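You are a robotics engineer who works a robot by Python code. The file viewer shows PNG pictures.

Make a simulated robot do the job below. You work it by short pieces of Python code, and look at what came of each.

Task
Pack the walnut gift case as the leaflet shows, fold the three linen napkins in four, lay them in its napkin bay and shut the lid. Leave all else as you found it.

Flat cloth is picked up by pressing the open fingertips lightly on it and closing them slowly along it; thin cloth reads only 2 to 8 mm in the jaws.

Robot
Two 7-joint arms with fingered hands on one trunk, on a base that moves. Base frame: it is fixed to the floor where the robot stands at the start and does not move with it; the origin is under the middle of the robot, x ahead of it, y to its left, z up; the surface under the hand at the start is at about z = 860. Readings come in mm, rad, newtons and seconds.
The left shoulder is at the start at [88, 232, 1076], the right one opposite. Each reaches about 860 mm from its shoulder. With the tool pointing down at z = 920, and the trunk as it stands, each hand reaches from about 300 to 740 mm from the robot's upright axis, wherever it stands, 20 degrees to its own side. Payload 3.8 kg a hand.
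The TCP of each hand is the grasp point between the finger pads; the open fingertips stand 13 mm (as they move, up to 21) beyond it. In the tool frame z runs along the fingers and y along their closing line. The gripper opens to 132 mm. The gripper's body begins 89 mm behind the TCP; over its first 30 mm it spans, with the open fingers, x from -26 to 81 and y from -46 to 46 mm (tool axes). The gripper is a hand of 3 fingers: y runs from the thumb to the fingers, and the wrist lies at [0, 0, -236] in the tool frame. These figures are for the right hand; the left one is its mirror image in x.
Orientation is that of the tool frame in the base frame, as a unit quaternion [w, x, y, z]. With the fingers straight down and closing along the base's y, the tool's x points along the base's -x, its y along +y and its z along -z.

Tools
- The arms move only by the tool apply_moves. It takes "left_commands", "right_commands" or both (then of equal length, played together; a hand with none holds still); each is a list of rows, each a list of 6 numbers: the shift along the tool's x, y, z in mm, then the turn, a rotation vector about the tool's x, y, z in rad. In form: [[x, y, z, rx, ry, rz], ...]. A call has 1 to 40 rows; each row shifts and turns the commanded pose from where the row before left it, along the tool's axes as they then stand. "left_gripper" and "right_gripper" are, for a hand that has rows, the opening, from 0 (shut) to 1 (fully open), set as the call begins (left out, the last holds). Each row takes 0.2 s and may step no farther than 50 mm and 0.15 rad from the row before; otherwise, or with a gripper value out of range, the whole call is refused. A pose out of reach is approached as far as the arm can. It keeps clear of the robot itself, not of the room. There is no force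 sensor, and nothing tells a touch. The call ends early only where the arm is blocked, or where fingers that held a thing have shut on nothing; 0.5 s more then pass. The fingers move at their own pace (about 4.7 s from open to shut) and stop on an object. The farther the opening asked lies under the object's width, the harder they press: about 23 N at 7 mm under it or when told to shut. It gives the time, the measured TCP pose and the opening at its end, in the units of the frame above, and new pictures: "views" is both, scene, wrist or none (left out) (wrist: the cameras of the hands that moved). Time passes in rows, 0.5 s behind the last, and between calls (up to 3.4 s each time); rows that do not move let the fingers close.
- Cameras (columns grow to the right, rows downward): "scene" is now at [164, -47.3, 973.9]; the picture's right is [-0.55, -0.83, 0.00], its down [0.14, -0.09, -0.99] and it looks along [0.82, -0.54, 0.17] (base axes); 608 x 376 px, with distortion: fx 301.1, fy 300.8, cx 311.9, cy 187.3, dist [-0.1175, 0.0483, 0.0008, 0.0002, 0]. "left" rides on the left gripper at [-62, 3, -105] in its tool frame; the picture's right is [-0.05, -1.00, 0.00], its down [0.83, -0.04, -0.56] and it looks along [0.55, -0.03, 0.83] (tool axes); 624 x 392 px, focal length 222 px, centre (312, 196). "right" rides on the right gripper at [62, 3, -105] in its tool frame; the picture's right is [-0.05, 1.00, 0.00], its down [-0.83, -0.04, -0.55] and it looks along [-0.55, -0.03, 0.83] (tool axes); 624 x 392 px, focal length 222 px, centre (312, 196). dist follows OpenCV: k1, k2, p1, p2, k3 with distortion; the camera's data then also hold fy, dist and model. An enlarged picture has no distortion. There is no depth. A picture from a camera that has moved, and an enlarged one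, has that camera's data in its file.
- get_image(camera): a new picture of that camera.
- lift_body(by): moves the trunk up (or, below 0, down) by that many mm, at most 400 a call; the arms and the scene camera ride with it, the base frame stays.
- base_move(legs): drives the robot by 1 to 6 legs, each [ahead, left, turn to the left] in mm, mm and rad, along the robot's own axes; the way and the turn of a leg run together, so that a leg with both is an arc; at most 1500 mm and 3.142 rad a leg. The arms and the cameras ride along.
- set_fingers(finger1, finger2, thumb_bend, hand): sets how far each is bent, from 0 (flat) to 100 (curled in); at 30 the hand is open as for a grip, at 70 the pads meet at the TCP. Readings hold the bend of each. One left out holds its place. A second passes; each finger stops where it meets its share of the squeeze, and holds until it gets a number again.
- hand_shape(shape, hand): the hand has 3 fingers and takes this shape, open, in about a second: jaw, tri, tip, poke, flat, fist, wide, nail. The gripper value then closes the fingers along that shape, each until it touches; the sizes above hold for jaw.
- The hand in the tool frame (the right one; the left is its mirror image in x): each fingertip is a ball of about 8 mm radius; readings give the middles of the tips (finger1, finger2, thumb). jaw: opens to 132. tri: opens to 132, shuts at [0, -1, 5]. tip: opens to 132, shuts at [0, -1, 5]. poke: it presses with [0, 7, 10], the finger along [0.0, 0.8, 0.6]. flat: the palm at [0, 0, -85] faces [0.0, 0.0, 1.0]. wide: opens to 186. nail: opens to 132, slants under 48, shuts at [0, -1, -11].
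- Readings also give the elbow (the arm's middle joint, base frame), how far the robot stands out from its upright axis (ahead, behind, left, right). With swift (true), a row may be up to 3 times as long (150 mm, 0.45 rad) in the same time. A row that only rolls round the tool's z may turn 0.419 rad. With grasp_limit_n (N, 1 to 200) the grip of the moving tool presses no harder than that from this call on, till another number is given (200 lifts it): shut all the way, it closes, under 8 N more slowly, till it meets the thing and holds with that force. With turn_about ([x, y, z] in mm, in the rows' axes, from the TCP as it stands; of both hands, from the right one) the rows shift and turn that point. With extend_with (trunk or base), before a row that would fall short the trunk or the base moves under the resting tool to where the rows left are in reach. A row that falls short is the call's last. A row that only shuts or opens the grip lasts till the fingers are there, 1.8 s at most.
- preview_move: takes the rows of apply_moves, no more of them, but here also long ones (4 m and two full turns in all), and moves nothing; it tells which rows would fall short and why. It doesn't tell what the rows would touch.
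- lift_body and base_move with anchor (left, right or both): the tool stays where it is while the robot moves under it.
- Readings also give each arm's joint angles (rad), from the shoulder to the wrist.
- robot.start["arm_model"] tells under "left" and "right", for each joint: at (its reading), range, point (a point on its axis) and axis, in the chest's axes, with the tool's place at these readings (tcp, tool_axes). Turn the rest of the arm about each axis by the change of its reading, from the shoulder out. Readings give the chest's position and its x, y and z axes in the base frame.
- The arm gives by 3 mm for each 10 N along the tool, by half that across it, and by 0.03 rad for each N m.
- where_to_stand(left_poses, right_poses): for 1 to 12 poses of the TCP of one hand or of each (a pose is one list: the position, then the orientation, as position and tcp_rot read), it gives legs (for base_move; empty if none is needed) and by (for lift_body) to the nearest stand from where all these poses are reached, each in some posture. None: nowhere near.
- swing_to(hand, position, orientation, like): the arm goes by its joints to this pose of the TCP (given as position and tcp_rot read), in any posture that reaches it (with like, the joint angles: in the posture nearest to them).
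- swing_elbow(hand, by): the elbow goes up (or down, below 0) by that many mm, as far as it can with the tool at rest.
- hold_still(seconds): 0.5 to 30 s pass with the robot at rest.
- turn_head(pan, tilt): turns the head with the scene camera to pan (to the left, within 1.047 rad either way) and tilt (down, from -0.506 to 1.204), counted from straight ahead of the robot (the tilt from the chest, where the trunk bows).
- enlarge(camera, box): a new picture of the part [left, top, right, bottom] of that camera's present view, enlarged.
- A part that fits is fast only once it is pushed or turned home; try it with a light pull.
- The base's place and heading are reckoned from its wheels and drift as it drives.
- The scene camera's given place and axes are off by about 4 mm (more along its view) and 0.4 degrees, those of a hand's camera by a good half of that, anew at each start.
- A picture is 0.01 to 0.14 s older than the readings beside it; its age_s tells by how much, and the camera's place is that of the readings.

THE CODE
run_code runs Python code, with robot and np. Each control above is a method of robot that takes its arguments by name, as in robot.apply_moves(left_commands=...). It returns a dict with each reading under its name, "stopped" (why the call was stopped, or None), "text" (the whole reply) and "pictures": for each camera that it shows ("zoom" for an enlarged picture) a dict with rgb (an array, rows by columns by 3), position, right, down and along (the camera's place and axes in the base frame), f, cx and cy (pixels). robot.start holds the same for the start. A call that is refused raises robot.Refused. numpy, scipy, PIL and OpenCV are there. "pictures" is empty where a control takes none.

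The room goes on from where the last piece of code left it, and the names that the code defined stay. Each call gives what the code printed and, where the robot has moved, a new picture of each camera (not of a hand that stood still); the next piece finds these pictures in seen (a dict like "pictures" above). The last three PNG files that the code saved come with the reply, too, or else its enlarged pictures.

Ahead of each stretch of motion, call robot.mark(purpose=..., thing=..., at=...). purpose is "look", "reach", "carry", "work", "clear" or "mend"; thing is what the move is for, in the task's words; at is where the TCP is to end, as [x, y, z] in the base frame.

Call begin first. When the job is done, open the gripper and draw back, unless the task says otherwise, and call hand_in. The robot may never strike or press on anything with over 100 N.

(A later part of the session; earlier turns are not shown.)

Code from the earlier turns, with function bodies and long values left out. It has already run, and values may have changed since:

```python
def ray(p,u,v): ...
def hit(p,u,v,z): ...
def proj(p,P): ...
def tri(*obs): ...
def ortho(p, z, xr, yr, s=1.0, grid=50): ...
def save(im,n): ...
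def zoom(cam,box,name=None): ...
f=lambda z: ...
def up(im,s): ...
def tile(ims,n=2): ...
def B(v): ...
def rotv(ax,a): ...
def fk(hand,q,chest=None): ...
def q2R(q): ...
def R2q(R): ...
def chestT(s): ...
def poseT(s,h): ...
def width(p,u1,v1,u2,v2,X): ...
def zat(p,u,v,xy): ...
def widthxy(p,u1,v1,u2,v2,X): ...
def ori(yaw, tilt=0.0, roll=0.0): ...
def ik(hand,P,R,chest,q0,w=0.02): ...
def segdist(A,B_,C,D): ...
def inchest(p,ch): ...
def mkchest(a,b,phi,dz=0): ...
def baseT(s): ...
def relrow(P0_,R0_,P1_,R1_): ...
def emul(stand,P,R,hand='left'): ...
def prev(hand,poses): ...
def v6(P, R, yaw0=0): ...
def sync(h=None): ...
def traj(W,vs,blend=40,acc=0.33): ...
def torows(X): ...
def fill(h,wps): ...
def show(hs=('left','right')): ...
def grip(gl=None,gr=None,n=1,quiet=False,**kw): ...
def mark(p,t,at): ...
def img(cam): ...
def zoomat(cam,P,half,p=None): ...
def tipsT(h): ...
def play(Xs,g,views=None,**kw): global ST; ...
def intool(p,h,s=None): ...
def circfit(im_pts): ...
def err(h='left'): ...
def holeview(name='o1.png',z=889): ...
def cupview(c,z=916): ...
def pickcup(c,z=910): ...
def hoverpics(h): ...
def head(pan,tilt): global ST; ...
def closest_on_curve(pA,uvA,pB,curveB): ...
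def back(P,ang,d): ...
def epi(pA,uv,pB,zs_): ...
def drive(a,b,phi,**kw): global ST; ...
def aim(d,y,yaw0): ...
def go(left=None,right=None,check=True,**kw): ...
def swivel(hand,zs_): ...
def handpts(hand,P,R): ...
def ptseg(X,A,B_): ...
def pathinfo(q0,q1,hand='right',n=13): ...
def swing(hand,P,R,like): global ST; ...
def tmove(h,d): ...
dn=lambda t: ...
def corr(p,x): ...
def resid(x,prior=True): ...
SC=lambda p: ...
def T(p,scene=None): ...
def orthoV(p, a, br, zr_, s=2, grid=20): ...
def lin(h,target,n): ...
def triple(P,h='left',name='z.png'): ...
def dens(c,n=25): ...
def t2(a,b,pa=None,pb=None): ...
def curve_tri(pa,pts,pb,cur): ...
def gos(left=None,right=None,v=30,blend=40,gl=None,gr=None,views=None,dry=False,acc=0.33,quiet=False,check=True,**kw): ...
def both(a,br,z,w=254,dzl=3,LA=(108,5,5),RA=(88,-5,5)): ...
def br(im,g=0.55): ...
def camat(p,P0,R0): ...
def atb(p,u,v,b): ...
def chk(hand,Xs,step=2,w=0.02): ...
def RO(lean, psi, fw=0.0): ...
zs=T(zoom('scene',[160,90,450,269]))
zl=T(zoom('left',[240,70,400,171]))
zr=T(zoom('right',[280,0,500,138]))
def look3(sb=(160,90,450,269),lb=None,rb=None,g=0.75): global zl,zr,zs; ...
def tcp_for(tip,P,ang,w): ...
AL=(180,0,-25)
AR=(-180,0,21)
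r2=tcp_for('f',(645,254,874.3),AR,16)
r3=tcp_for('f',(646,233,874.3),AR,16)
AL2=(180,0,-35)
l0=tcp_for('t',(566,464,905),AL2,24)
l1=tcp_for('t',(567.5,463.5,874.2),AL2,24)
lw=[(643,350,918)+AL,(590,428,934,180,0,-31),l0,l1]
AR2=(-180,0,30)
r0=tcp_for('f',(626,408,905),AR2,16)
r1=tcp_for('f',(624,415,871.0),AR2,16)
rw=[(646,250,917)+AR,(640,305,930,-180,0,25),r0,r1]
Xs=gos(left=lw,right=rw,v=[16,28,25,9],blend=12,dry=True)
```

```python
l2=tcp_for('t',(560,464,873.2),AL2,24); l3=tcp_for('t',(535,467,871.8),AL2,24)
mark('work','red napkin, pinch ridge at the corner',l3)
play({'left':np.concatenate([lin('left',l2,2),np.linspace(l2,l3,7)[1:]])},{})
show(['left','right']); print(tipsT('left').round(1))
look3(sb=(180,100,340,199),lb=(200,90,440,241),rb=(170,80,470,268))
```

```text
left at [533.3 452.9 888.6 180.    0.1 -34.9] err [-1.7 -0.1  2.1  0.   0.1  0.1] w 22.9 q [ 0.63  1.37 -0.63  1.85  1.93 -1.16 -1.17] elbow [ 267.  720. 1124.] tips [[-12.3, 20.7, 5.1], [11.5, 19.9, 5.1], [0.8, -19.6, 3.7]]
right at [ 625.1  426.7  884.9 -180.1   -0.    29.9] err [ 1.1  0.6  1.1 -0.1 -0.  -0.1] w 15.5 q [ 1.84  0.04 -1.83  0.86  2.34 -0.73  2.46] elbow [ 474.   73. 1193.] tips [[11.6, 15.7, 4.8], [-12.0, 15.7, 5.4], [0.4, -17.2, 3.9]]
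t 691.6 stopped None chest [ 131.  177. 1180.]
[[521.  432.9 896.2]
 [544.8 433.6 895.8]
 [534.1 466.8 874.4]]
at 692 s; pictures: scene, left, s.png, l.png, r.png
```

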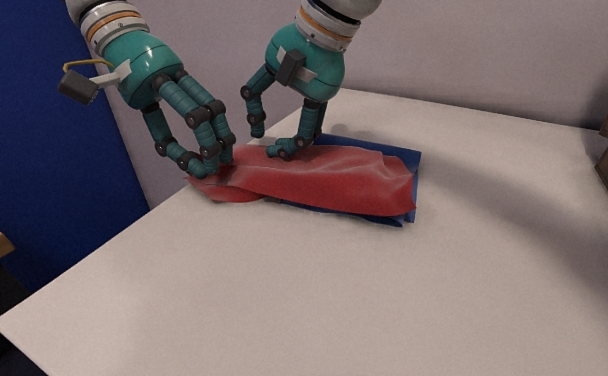

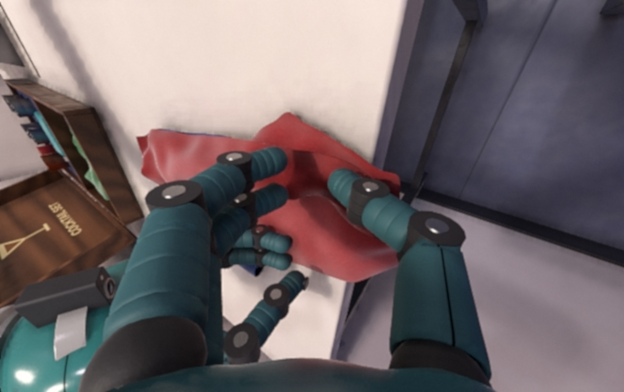

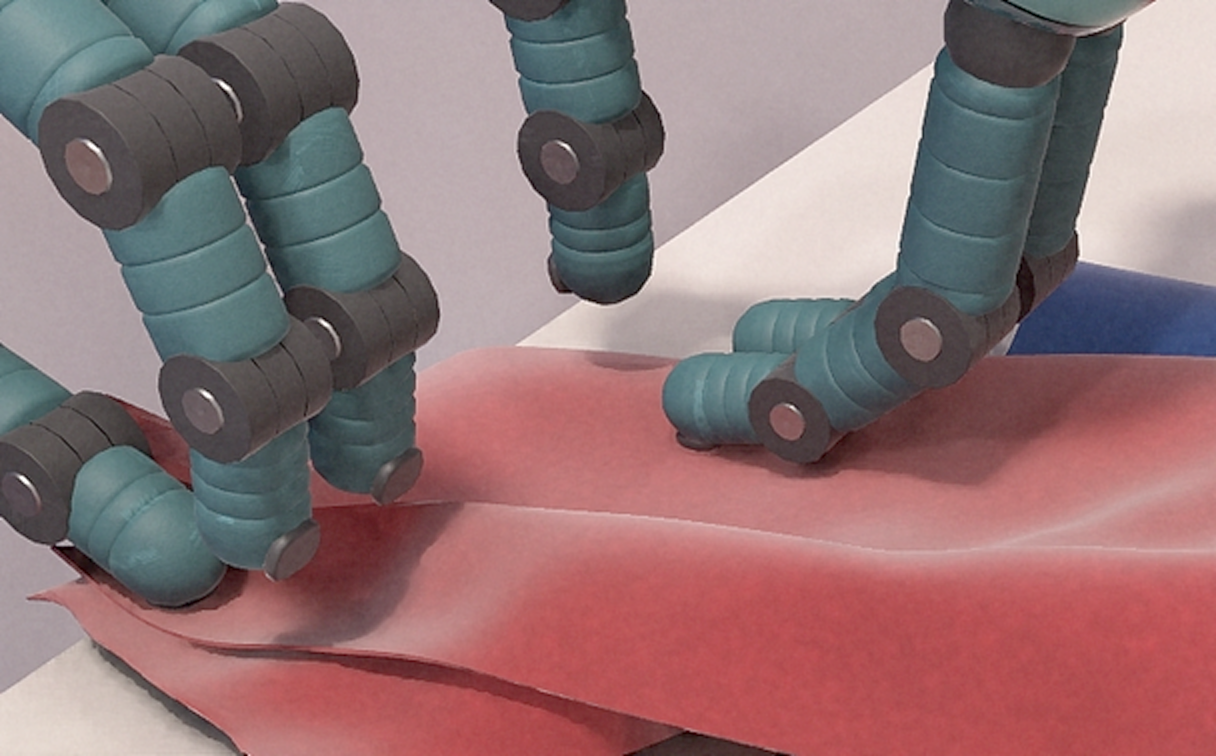

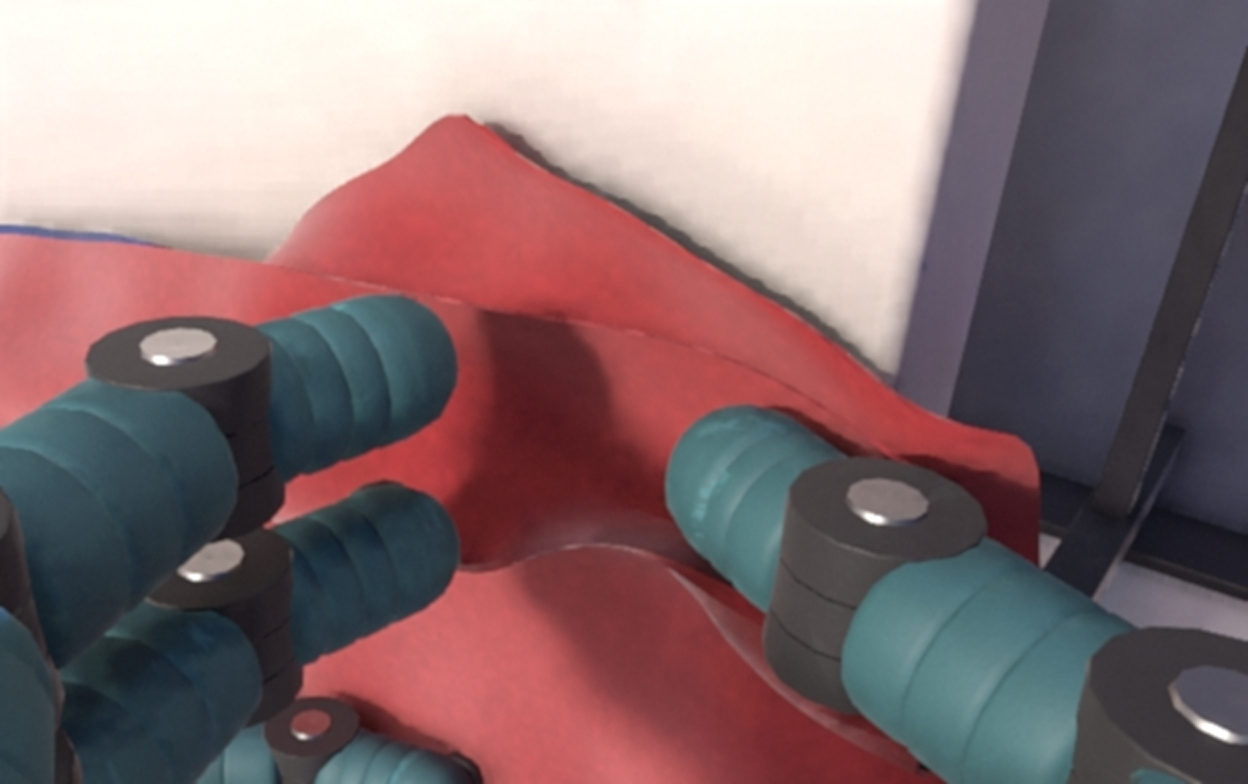

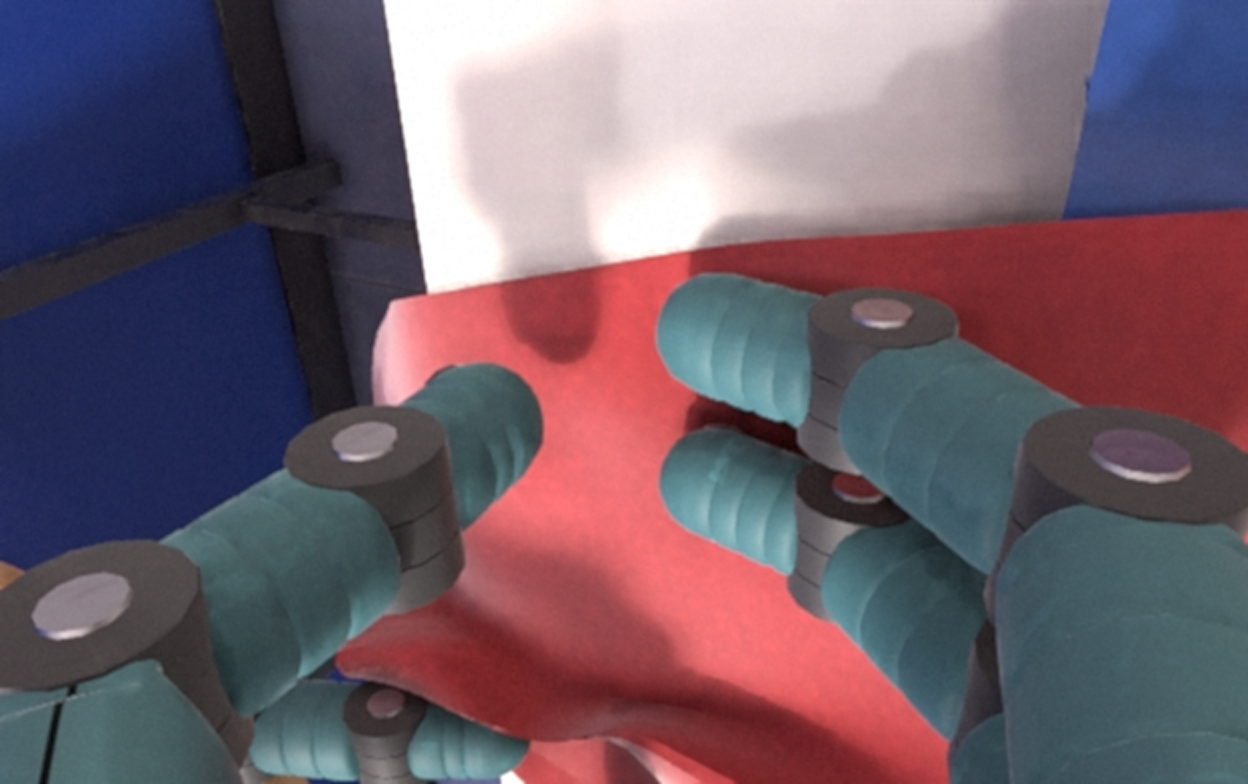

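```python
pl=img('left'); pr=img('right'); ps=img('scene')
o1=ortho(pl,868,(480,720),(200,540),2.5); o2=ortho(pr,870,(480,720),(200,540),2.5)
save(tile([br(o1,0.8),br(o2,0.9)],1),'o.png')
for lean in (30,25):
    A_=(-180,0,lean); rw=[tcp_for('f',(622,415,870),A_,16),tcp_for('f',(668,419,870),A_,16)]
    Xs=gos(right=rw,v=8,blend=3,dry=True); chk('right',Xs['right'],5)
```

```text
7 rows: every row is in reach
right 
[ 624.  426.  884. -180.    0.   30.] [ 1.84  0.05 -1.83  0.87  2.34 -0.73  2.46] 0.0 elbow [ 474.   71. 1193.] leaf 315
[ 656.  429.  883. -180.    0.   30.] [ 1.78 -0.07 -1.77  0.53  2.38 -0.89  2.29] 0.0 elbow [ 458.   99. 1163.] leaf 328
[ 668.  430.  883. -180.    0.   30.] [ 1.74 -0.21 -1.73  0.21  2.41 -1.02  2.15] 0.7 elbow [ 433.  132. 1141.] leaf 345
10 rows: right hand would fall short: row 9, 10 (row 9: the arm is stretched; short by 9.0 mm and 0.0 rad; the last pose is in reach with the trunk moved by -150.0 mm; with extend_with the robot looks for a place from which the rows are in reach)
right 
[ 624.  426.  884. -180.    0.   30.] [ 1.84  0.05 -1.83  0.87  2.34 -0.73  2.46] 0.0 elbow [ 474.   71. 1193.] leaf 315
[ 633.  428.  882. -180.    0.   25.] [ 1.84 -0.06 -1.83  0.65  2.35 -0.88  2.43] 0.0 elbow [ 459.  101. 1182.] leaf 332
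[ 668.  431.  882. -180.    0.   25.] [ 1.76 -0.24 -1.76  0.19  2.35 -1.05  2.21] 5.5 elbow [ 427.  141. 1144.] leaf 349
[ 668.  431.  882. -180.    0.   25.] [ 1.76 -0.24 -1.75  0.19  2.34 -1.05  2.21] 5.5 elbow [ 427.  141. 1144.] leaf 349
at 692 s; pictures: scene, o.png
```

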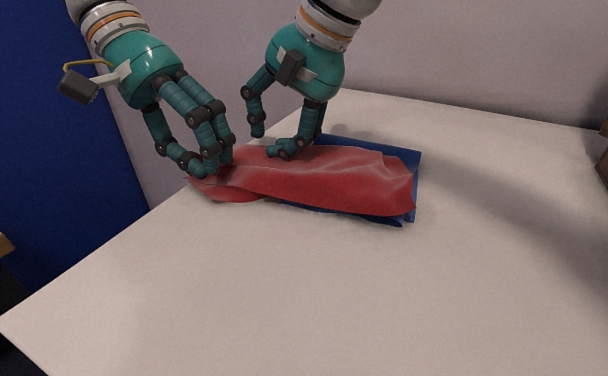

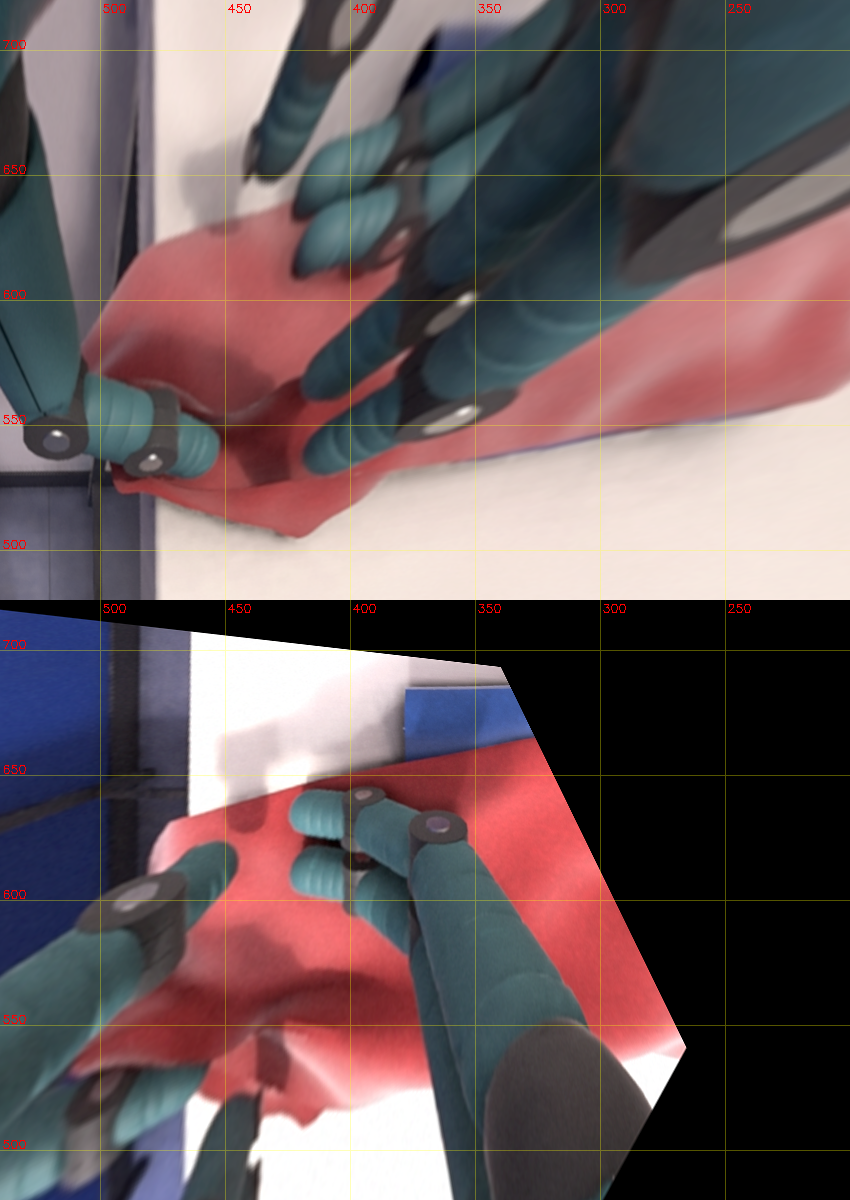

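```python
l4=tcp_for('t',(535,467,875.0),AL2,24); l5=tcp_for('t',(521,467,874.6),AL2,24)
r2=tcp_for('f',(624,415,869.8),AR2,16)
play({'left':np.concatenate([lin('left',l4,2),np.linspace(l4,l5,5)[1:]]),'right':np.concatenate([lin('right',r2,2),np.linspace(r2,r2,5)[1:]])},{})
show(['left','right']); print(tipsT('left').round(1))
look3(sb=(150,110,310,209),lb=(200,90,440,241),rb=(170,80,470,268))
```

```text
left at [518.8 453.5 890.6 180.1  -0.  -34.9] err [-2.2  0.6  1.3  0.1 -0.   0.1] w 23.7 q [ 0.58  1.41 -0.61  1.9   1.94 -1.13 -1.16] elbow [ 257.  725. 1131.] tips [[-12.3, 20.7, 5.1], [11.5, 19.9, 5.1], [-0.1, -21.4, 5.6]]
right at [ 624.9  426.6  884.2 -180.     0.1   29.9] err [ 0.9  0.5  1.6 -0.   0.1 -0.1] w 15.5 q [ 1.84  0.05 -1.83  0.86  2.34 -0.73  2.46] elbow [ 474.   73. 1193.] tips [[11.6, 15.7, 4.8], [-12.0, 15.7, 5.4], [0.4, -17.2, 3.9]]
t 693.4 stopped None chest [ 131.  177. 1179.]
[[506.6 433.6 898.3]
 [530.4 434.3 897.8]
 [518.7 467.9 873.8]]
at 693 s; pictures: scene, left, s.png, l.png, r.png
```

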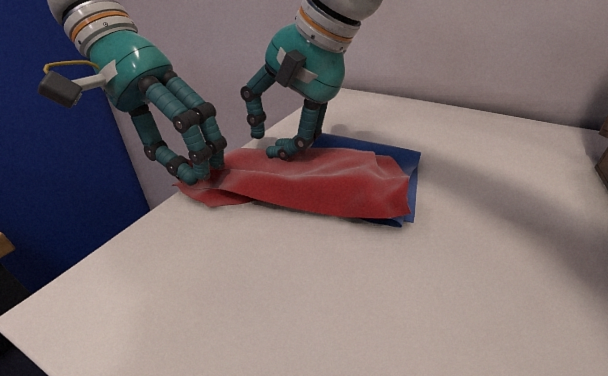

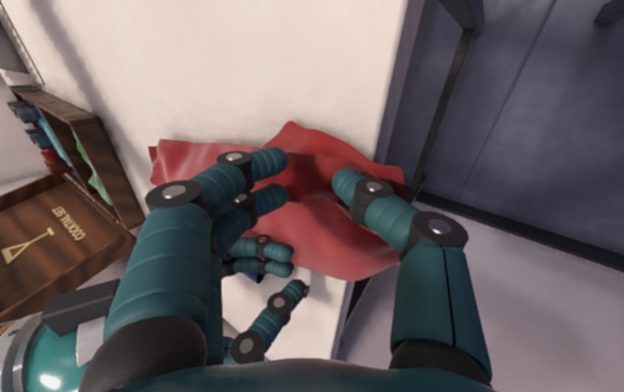

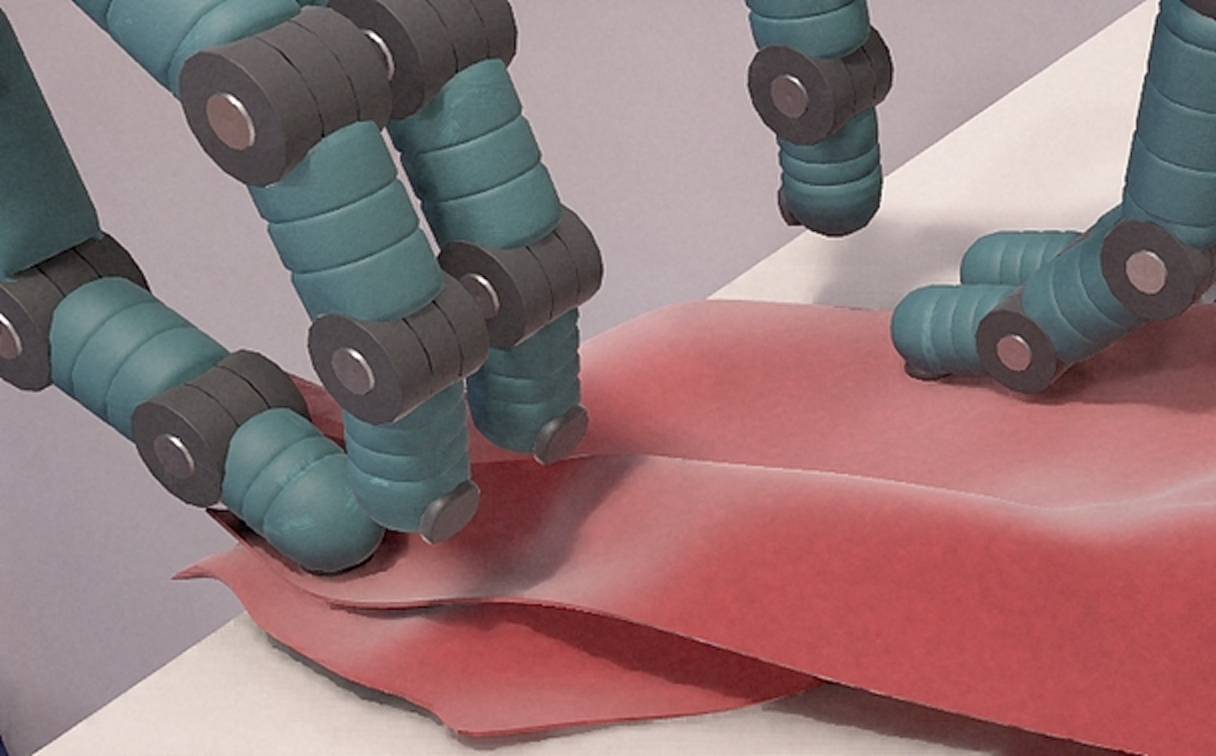

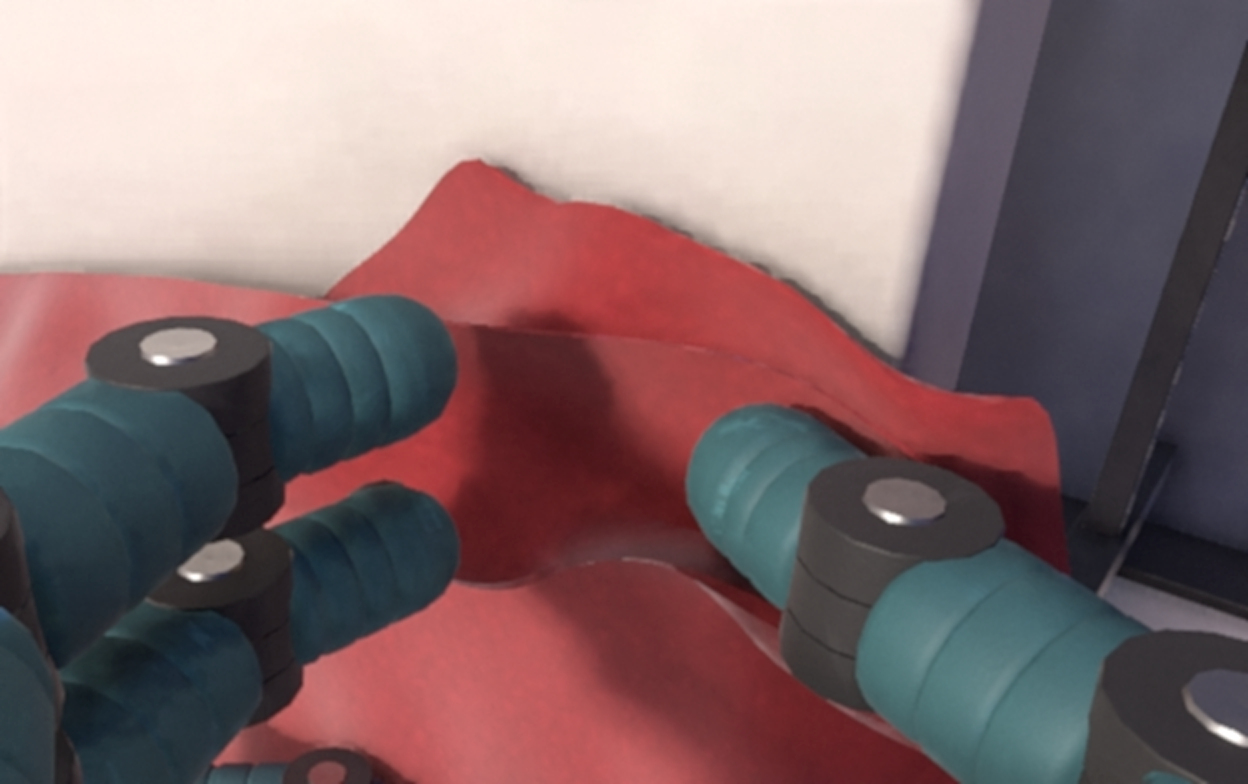

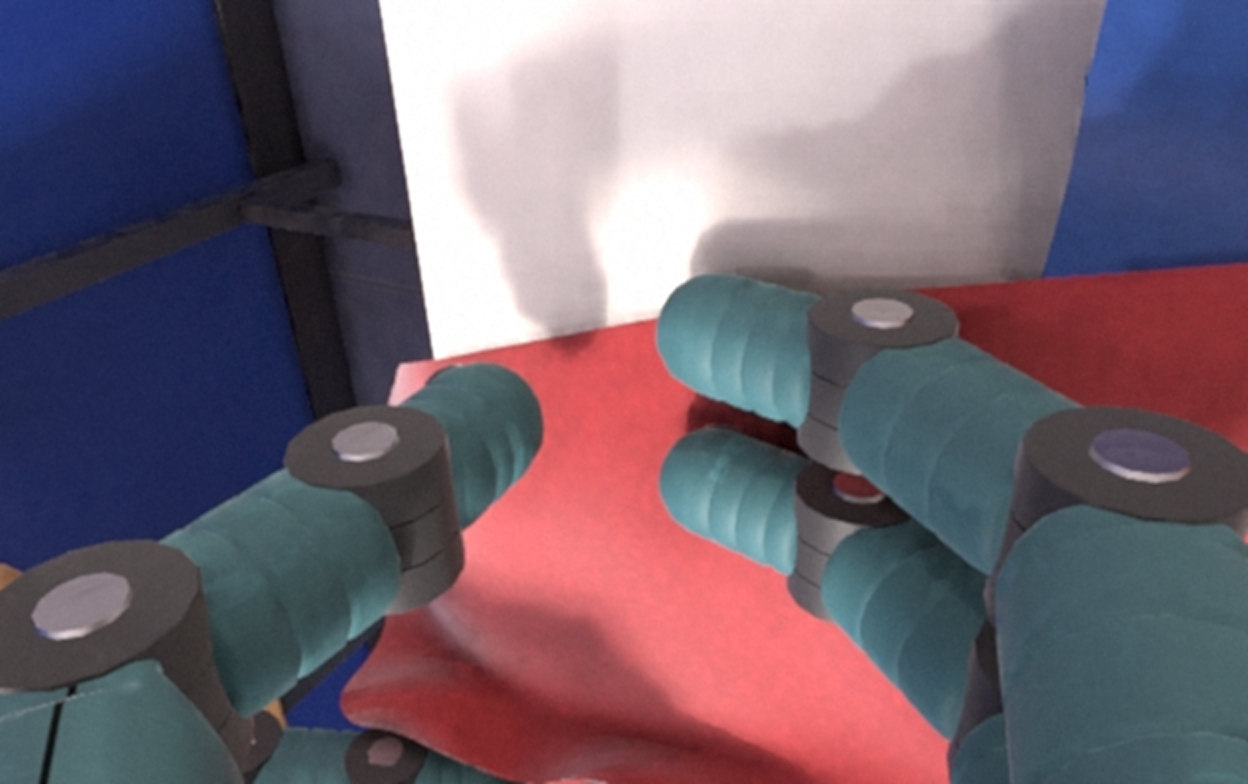

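```python
lw=[(521,455,915)+AL2,(560,455,940,185,0,-15)]; rw=[(624,420,912)+AR2,(605,210,1000,-180,0,35)]
Xs=gos(left=lw,right=rw,v=[12,30],blend=14,dry=True); chk('right',Xs['right'],5)
print((Xs['left'][:,:3]-Xs['right'][:,:3]).round(0).tolist())
mark('clear','red napkin',(605,210,1000))
gos(left=lw,right=rw,v=[12,30],blend=14)
look3(sb=(150,100,450,285),lb=(100,0,520,264),rb=(120,20,480,246))
```

```text
12 rows: every row is in reach
left 
[ 624.  426.  883. -180.    0.   30.] [ 1.84  0.05 -1.83  0.86  2.34 -0.72  2.46] 0.0 elbow [ 474.   72. 1193.] leaf 315
[ 619.  364.  936. -180.    0.   31.] [ 1.95  0.33 -1.85  1.26  2.33 -0.64  2.53] 0.0 elbow [ 491.   -3. 1255.] leaf 280
[ 607.  234.  990. -180.    0.   34.] [ 1.98  0.79 -1.84  1.68  2.32 -0.61  2.46] 0.0 elbow [ 473. -139. 1302.] leaf 217
[ 605.  210. 1000. -180.    0.   35.] [ 1.98  0.87 -1.84  1.73  2.33 -0.63  2.43] 0.0 elbow [ 463. -164. 1306.] leaf 209
[[-103.0, 27.0, 7.0], [-103.0, 29.0, 6.0], [-103.0, 32.0, 5.0], [-101.0, 41.0, 1.0], [-95.0, 66.0, -6.0], [-87.0, 91.0, -14.0], [-80.0, 117.0, -22.0], [-73.0, 143.0, -29.0], [-66.0, 169.0, -37.0], [-59.0, 195.0, -45.0], [-52.0, 221.0, -53.0], [-47.0, 239.0, -58.0], [-45.0, 245.0, -60.0]]
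left at [557.5 455.7 939.6 184.8  -0.2 -15. ] err [-2.5  0.7 -0.4 -0.2 -0.2 -0. ] w 23.7 q [ 0.96  1.34 -0.74  1.93  1.68 -1.42 -0.73] elbow [ 319.  702. 1156.] tips [[-12.3, 20.7, 5.1], [11.5, 19.9, 5.1], [0.0, -20.7, 4.2]]
right at [ 604.9  211.  1000.8 -180.3    0.3   35.3] err [-0.1  1.   0.8 -0.3  0.3  0.3] w 15.5 q [ 1.99  0.87 -1.85  1.74  2.33 -0.61  2.43] elbow [ 463. -163. 1308.] tips [[11.6, 15.7, 4.8], [-12.0, 15.7, 5.4], [0.4, -17.2, 3.9]]
t 696.3 stopped None chest [ 131.  177. 1180.]
at 696 s; pictures: scene, right, left, s.png, l.png, r.png
```

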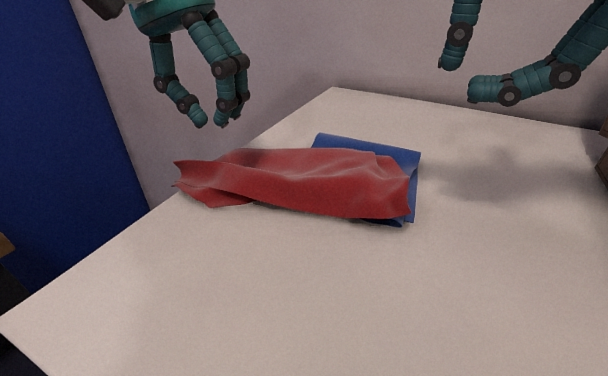

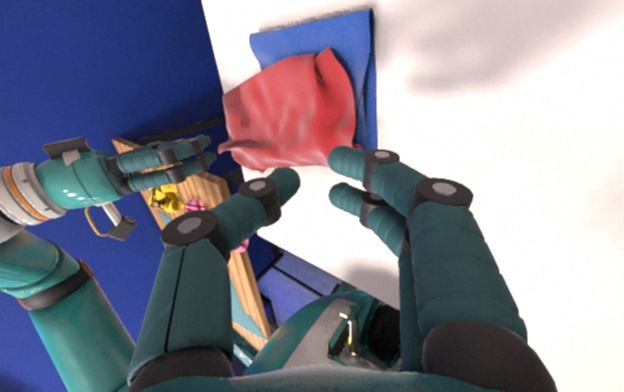

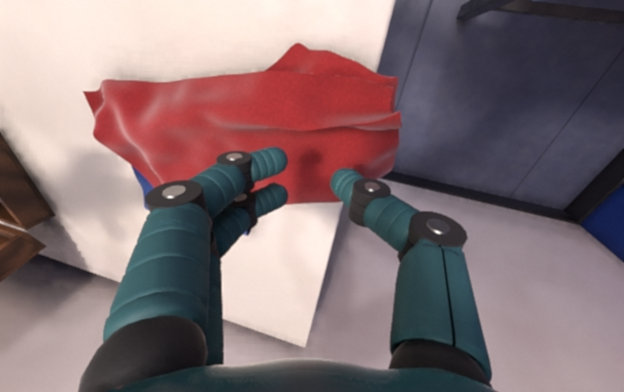

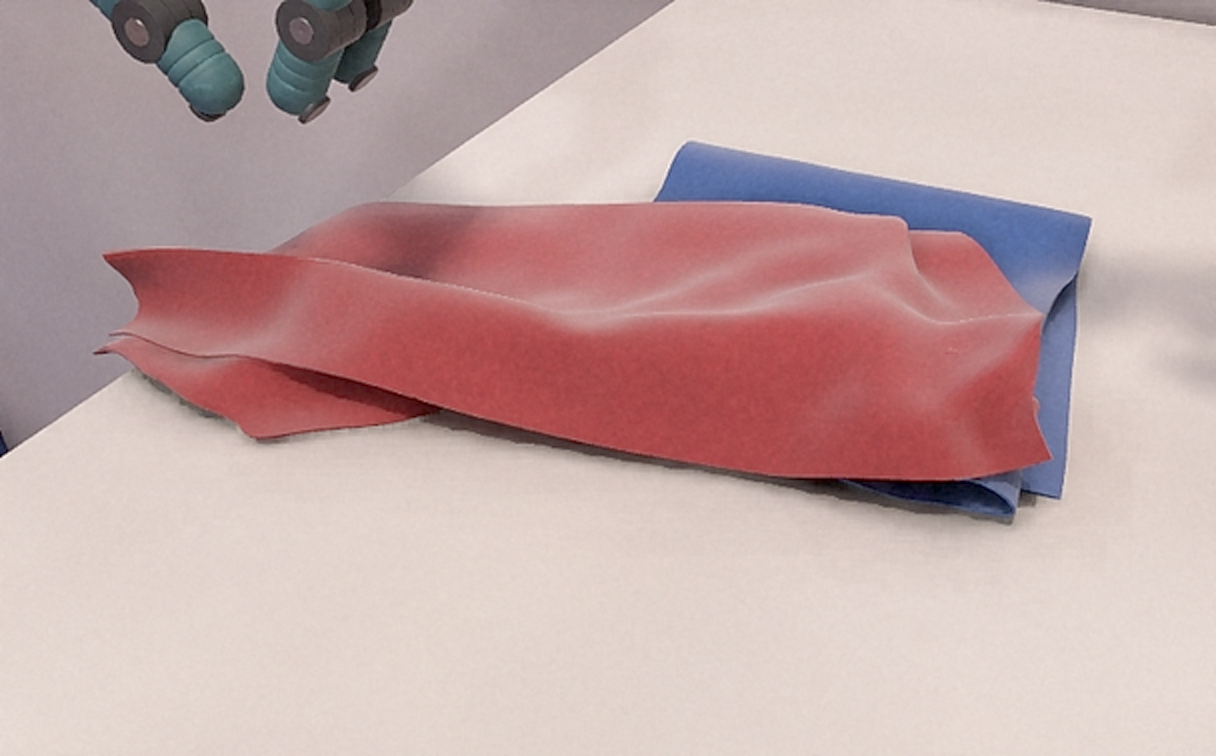

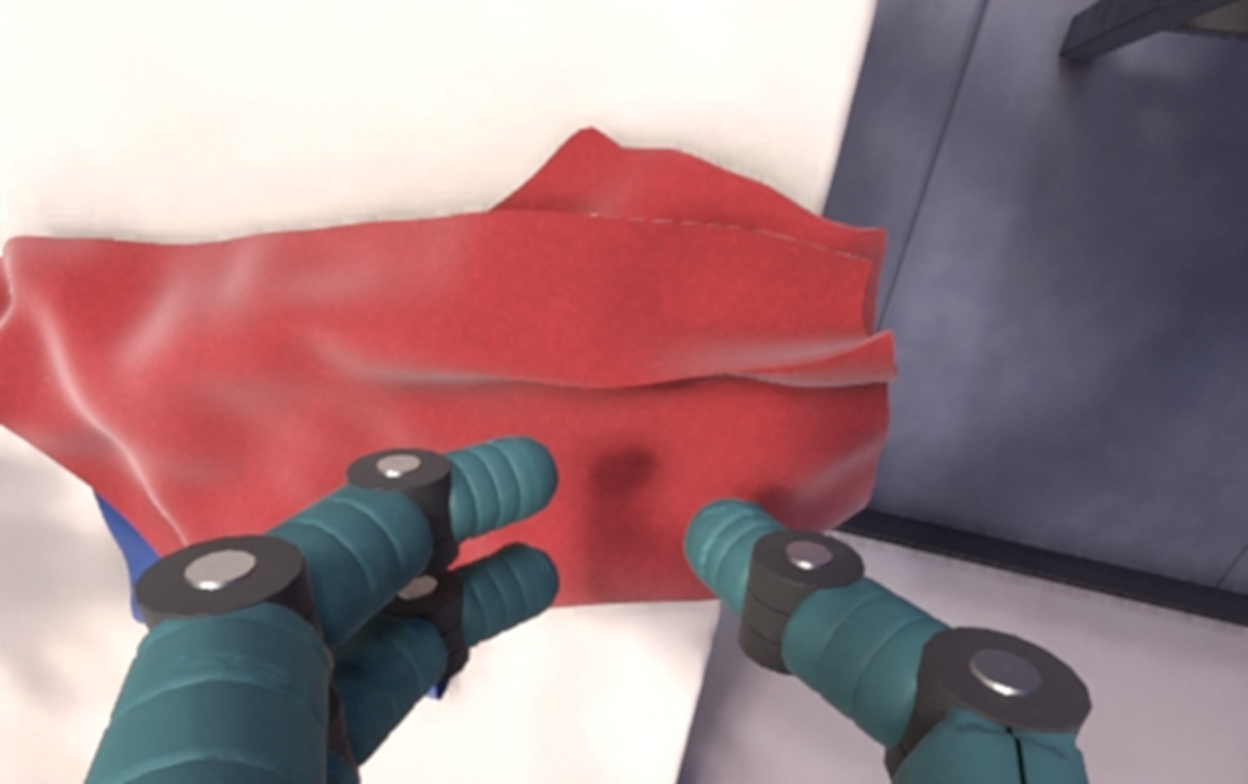

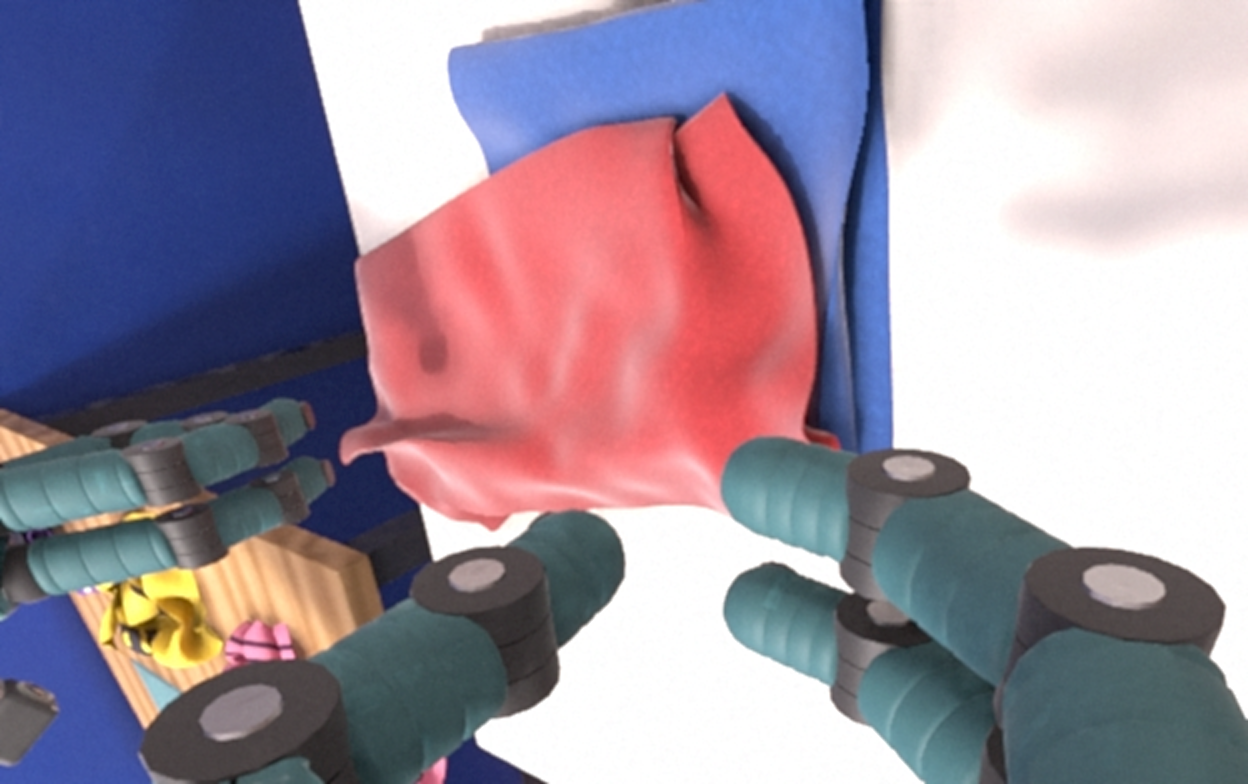

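```python
pl=img('left'); pr=img('right'); ps=img('scene')
o1=ortho(pl,870,(470,720),(190,540),2.5); o2=ortho(pr,873,(470,720),(190,540),2.5)
save(tile([br(o1,0.8),br(o2,0.9)],1),'o.png')
print('D',t2((108,333),(868,260),zs,zl),'crest',t2((104,254),(890,332),zs,zl),'low',t2((94,352),(884,230),zs,zl),'bend',t2((257,437),(590,128),zs,zl))
print('blue spine',t2((688,143),(452,50),zs,zr),'fold end',t2((962,235),(724,95),zs,zr),'pleat',t2((905,220),(672,120),zs,zr))
print('A',[hit(zs,1050/2,459/2,z).round(0) for z in (875,885)],'blue near',[hit(zs,u/2,v/2,863).round(0) for u,v in [(1015,520),(1061,497)]],hit(zs,545,109,874).round(0))
print('fold left end',[hit(zl,870/2,503/2,z).round(0) for z in (850,860,870)])
z1=T(zoom('left',[330,40,430,103])); z2=T(zoom('left',[340,80,440,143])); save(br(up(z2['rgb'],2),0.8),'l.png')
```

```text
D (array([510.83, 489.15, 867.3 ]), [2.4, 2.4]) crest (array([521.85, 496.32, 886.24]), [1.8, 1.8]) low (array([505.11, 490.65, 863.41]), [2.0, 2.0]) bend (array([495.24, 419.7 , 864.58]), [1.9, 1.9])
blue spine (array([684.92, 384.54, 872.64]), [2.1, 2.1]) fold end (array([667.72, 279.5 , 870.85]), [0.2, 0.2]) pleat (array([662.77, 296.46, 873.72]), [1.4, 1.4])
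A [array([562., 231., 875.]), array([550., 230., 885.])] blue near [array([551., 235., 863.]), array([564., 227., 863.])] [691. 244. 874.]
fold left end [array([578., 511., 850.]), array([573., 509., 860.]), array([569., 507., 870.])]
at 696 s; pictures: o.png, l.png
```

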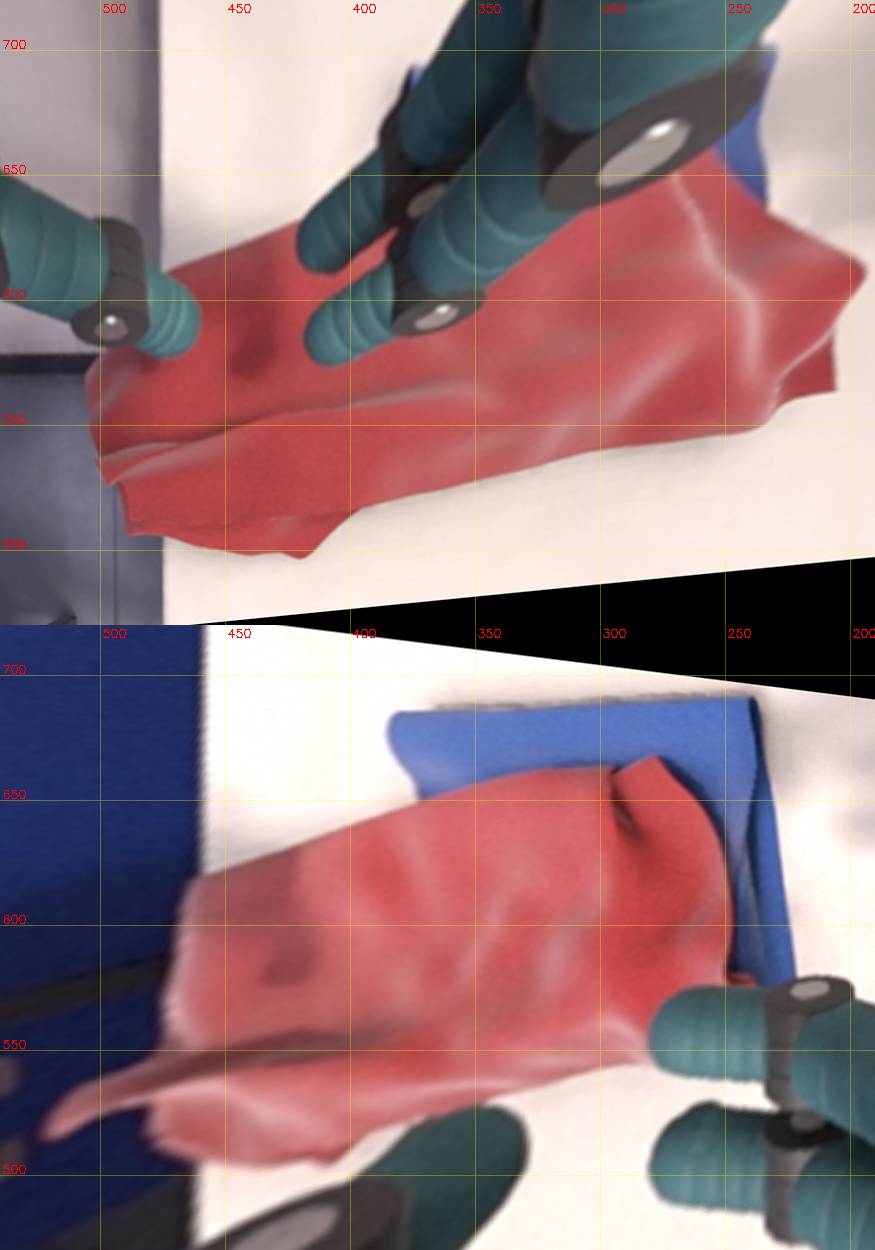

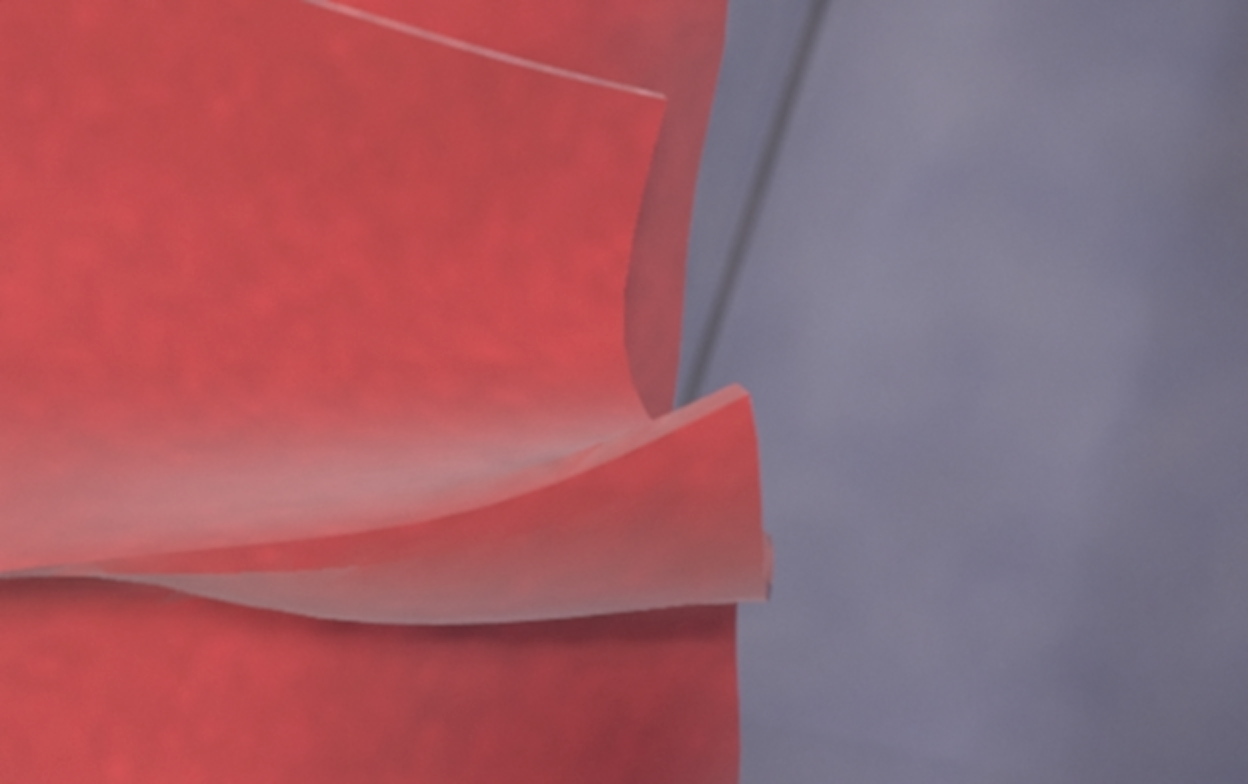

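```python
mark('mend','red napkin, left end',(629,431,877))
gos(left=[(581,437,900,196,0,-1.3),(581,437,876.3,196,0,-1.3)],v=[16,9],blend=8,gl=40,quiet=True)
show(['left'])
Pv=np.array([600.,285.]); o=np.array([581,437])-Pv; X=[]
for s in np.linspace(0,1,11):
    s=0.5-0.5*np.cos(np.pi*s); th=np.radians(16*s)
    p=Pv+np.array([o[0]*np.cos(th)+o[1]*np.sin(th),-o[0]*np.sin(th)+o[1]*np.cos(th)])+s*np.array([8,-5])
    X.append([p[0],p[1],876.3,196-16*s,0,-1.3])
play({'left':np.array(X)},{}); show(['left'])
look3(sb=(170,90,470,275),lb=(60,0,560,314),rb=(160,0,440,176))
```

```text
left at [578.8 437.1 878.  195.9  -0.1  -1. ] err [-2.2  0.1  1.7 -0.1 -0.1  0.3] w 39.6 q [ 1.06  1.11 -0.94  1.86  1.38 -1.55 -0.38] elbow [ 373.  658. 1120.] tips [[-12.0, 27.9, 5.7], [12.0, 27.5, 4.6], [0.0, -29.3, 3.6]]
t 698.4 stopped None chest [ 130.  177. 1180.]
left at [628.8 431.8 878.  180.   -0.1  -0.8] err [-2.9  0.4  1.7 -0.  -0.1  0.5] w 40.0 q [ 1.15  1.01 -0.97  1.63  1.38 -1.57 -0.77] elbow [ 402.  630. 1119.] tips [[-12.0, 27.9, 5.7], [12.0, 27.5, 4.6], [0.0, -29.3, 3.6]]
t 701.0 stopped None chest [ 131.  177. 1179.]
at 701 s; pictures: scene, left, s.png, l.png, r.png
```

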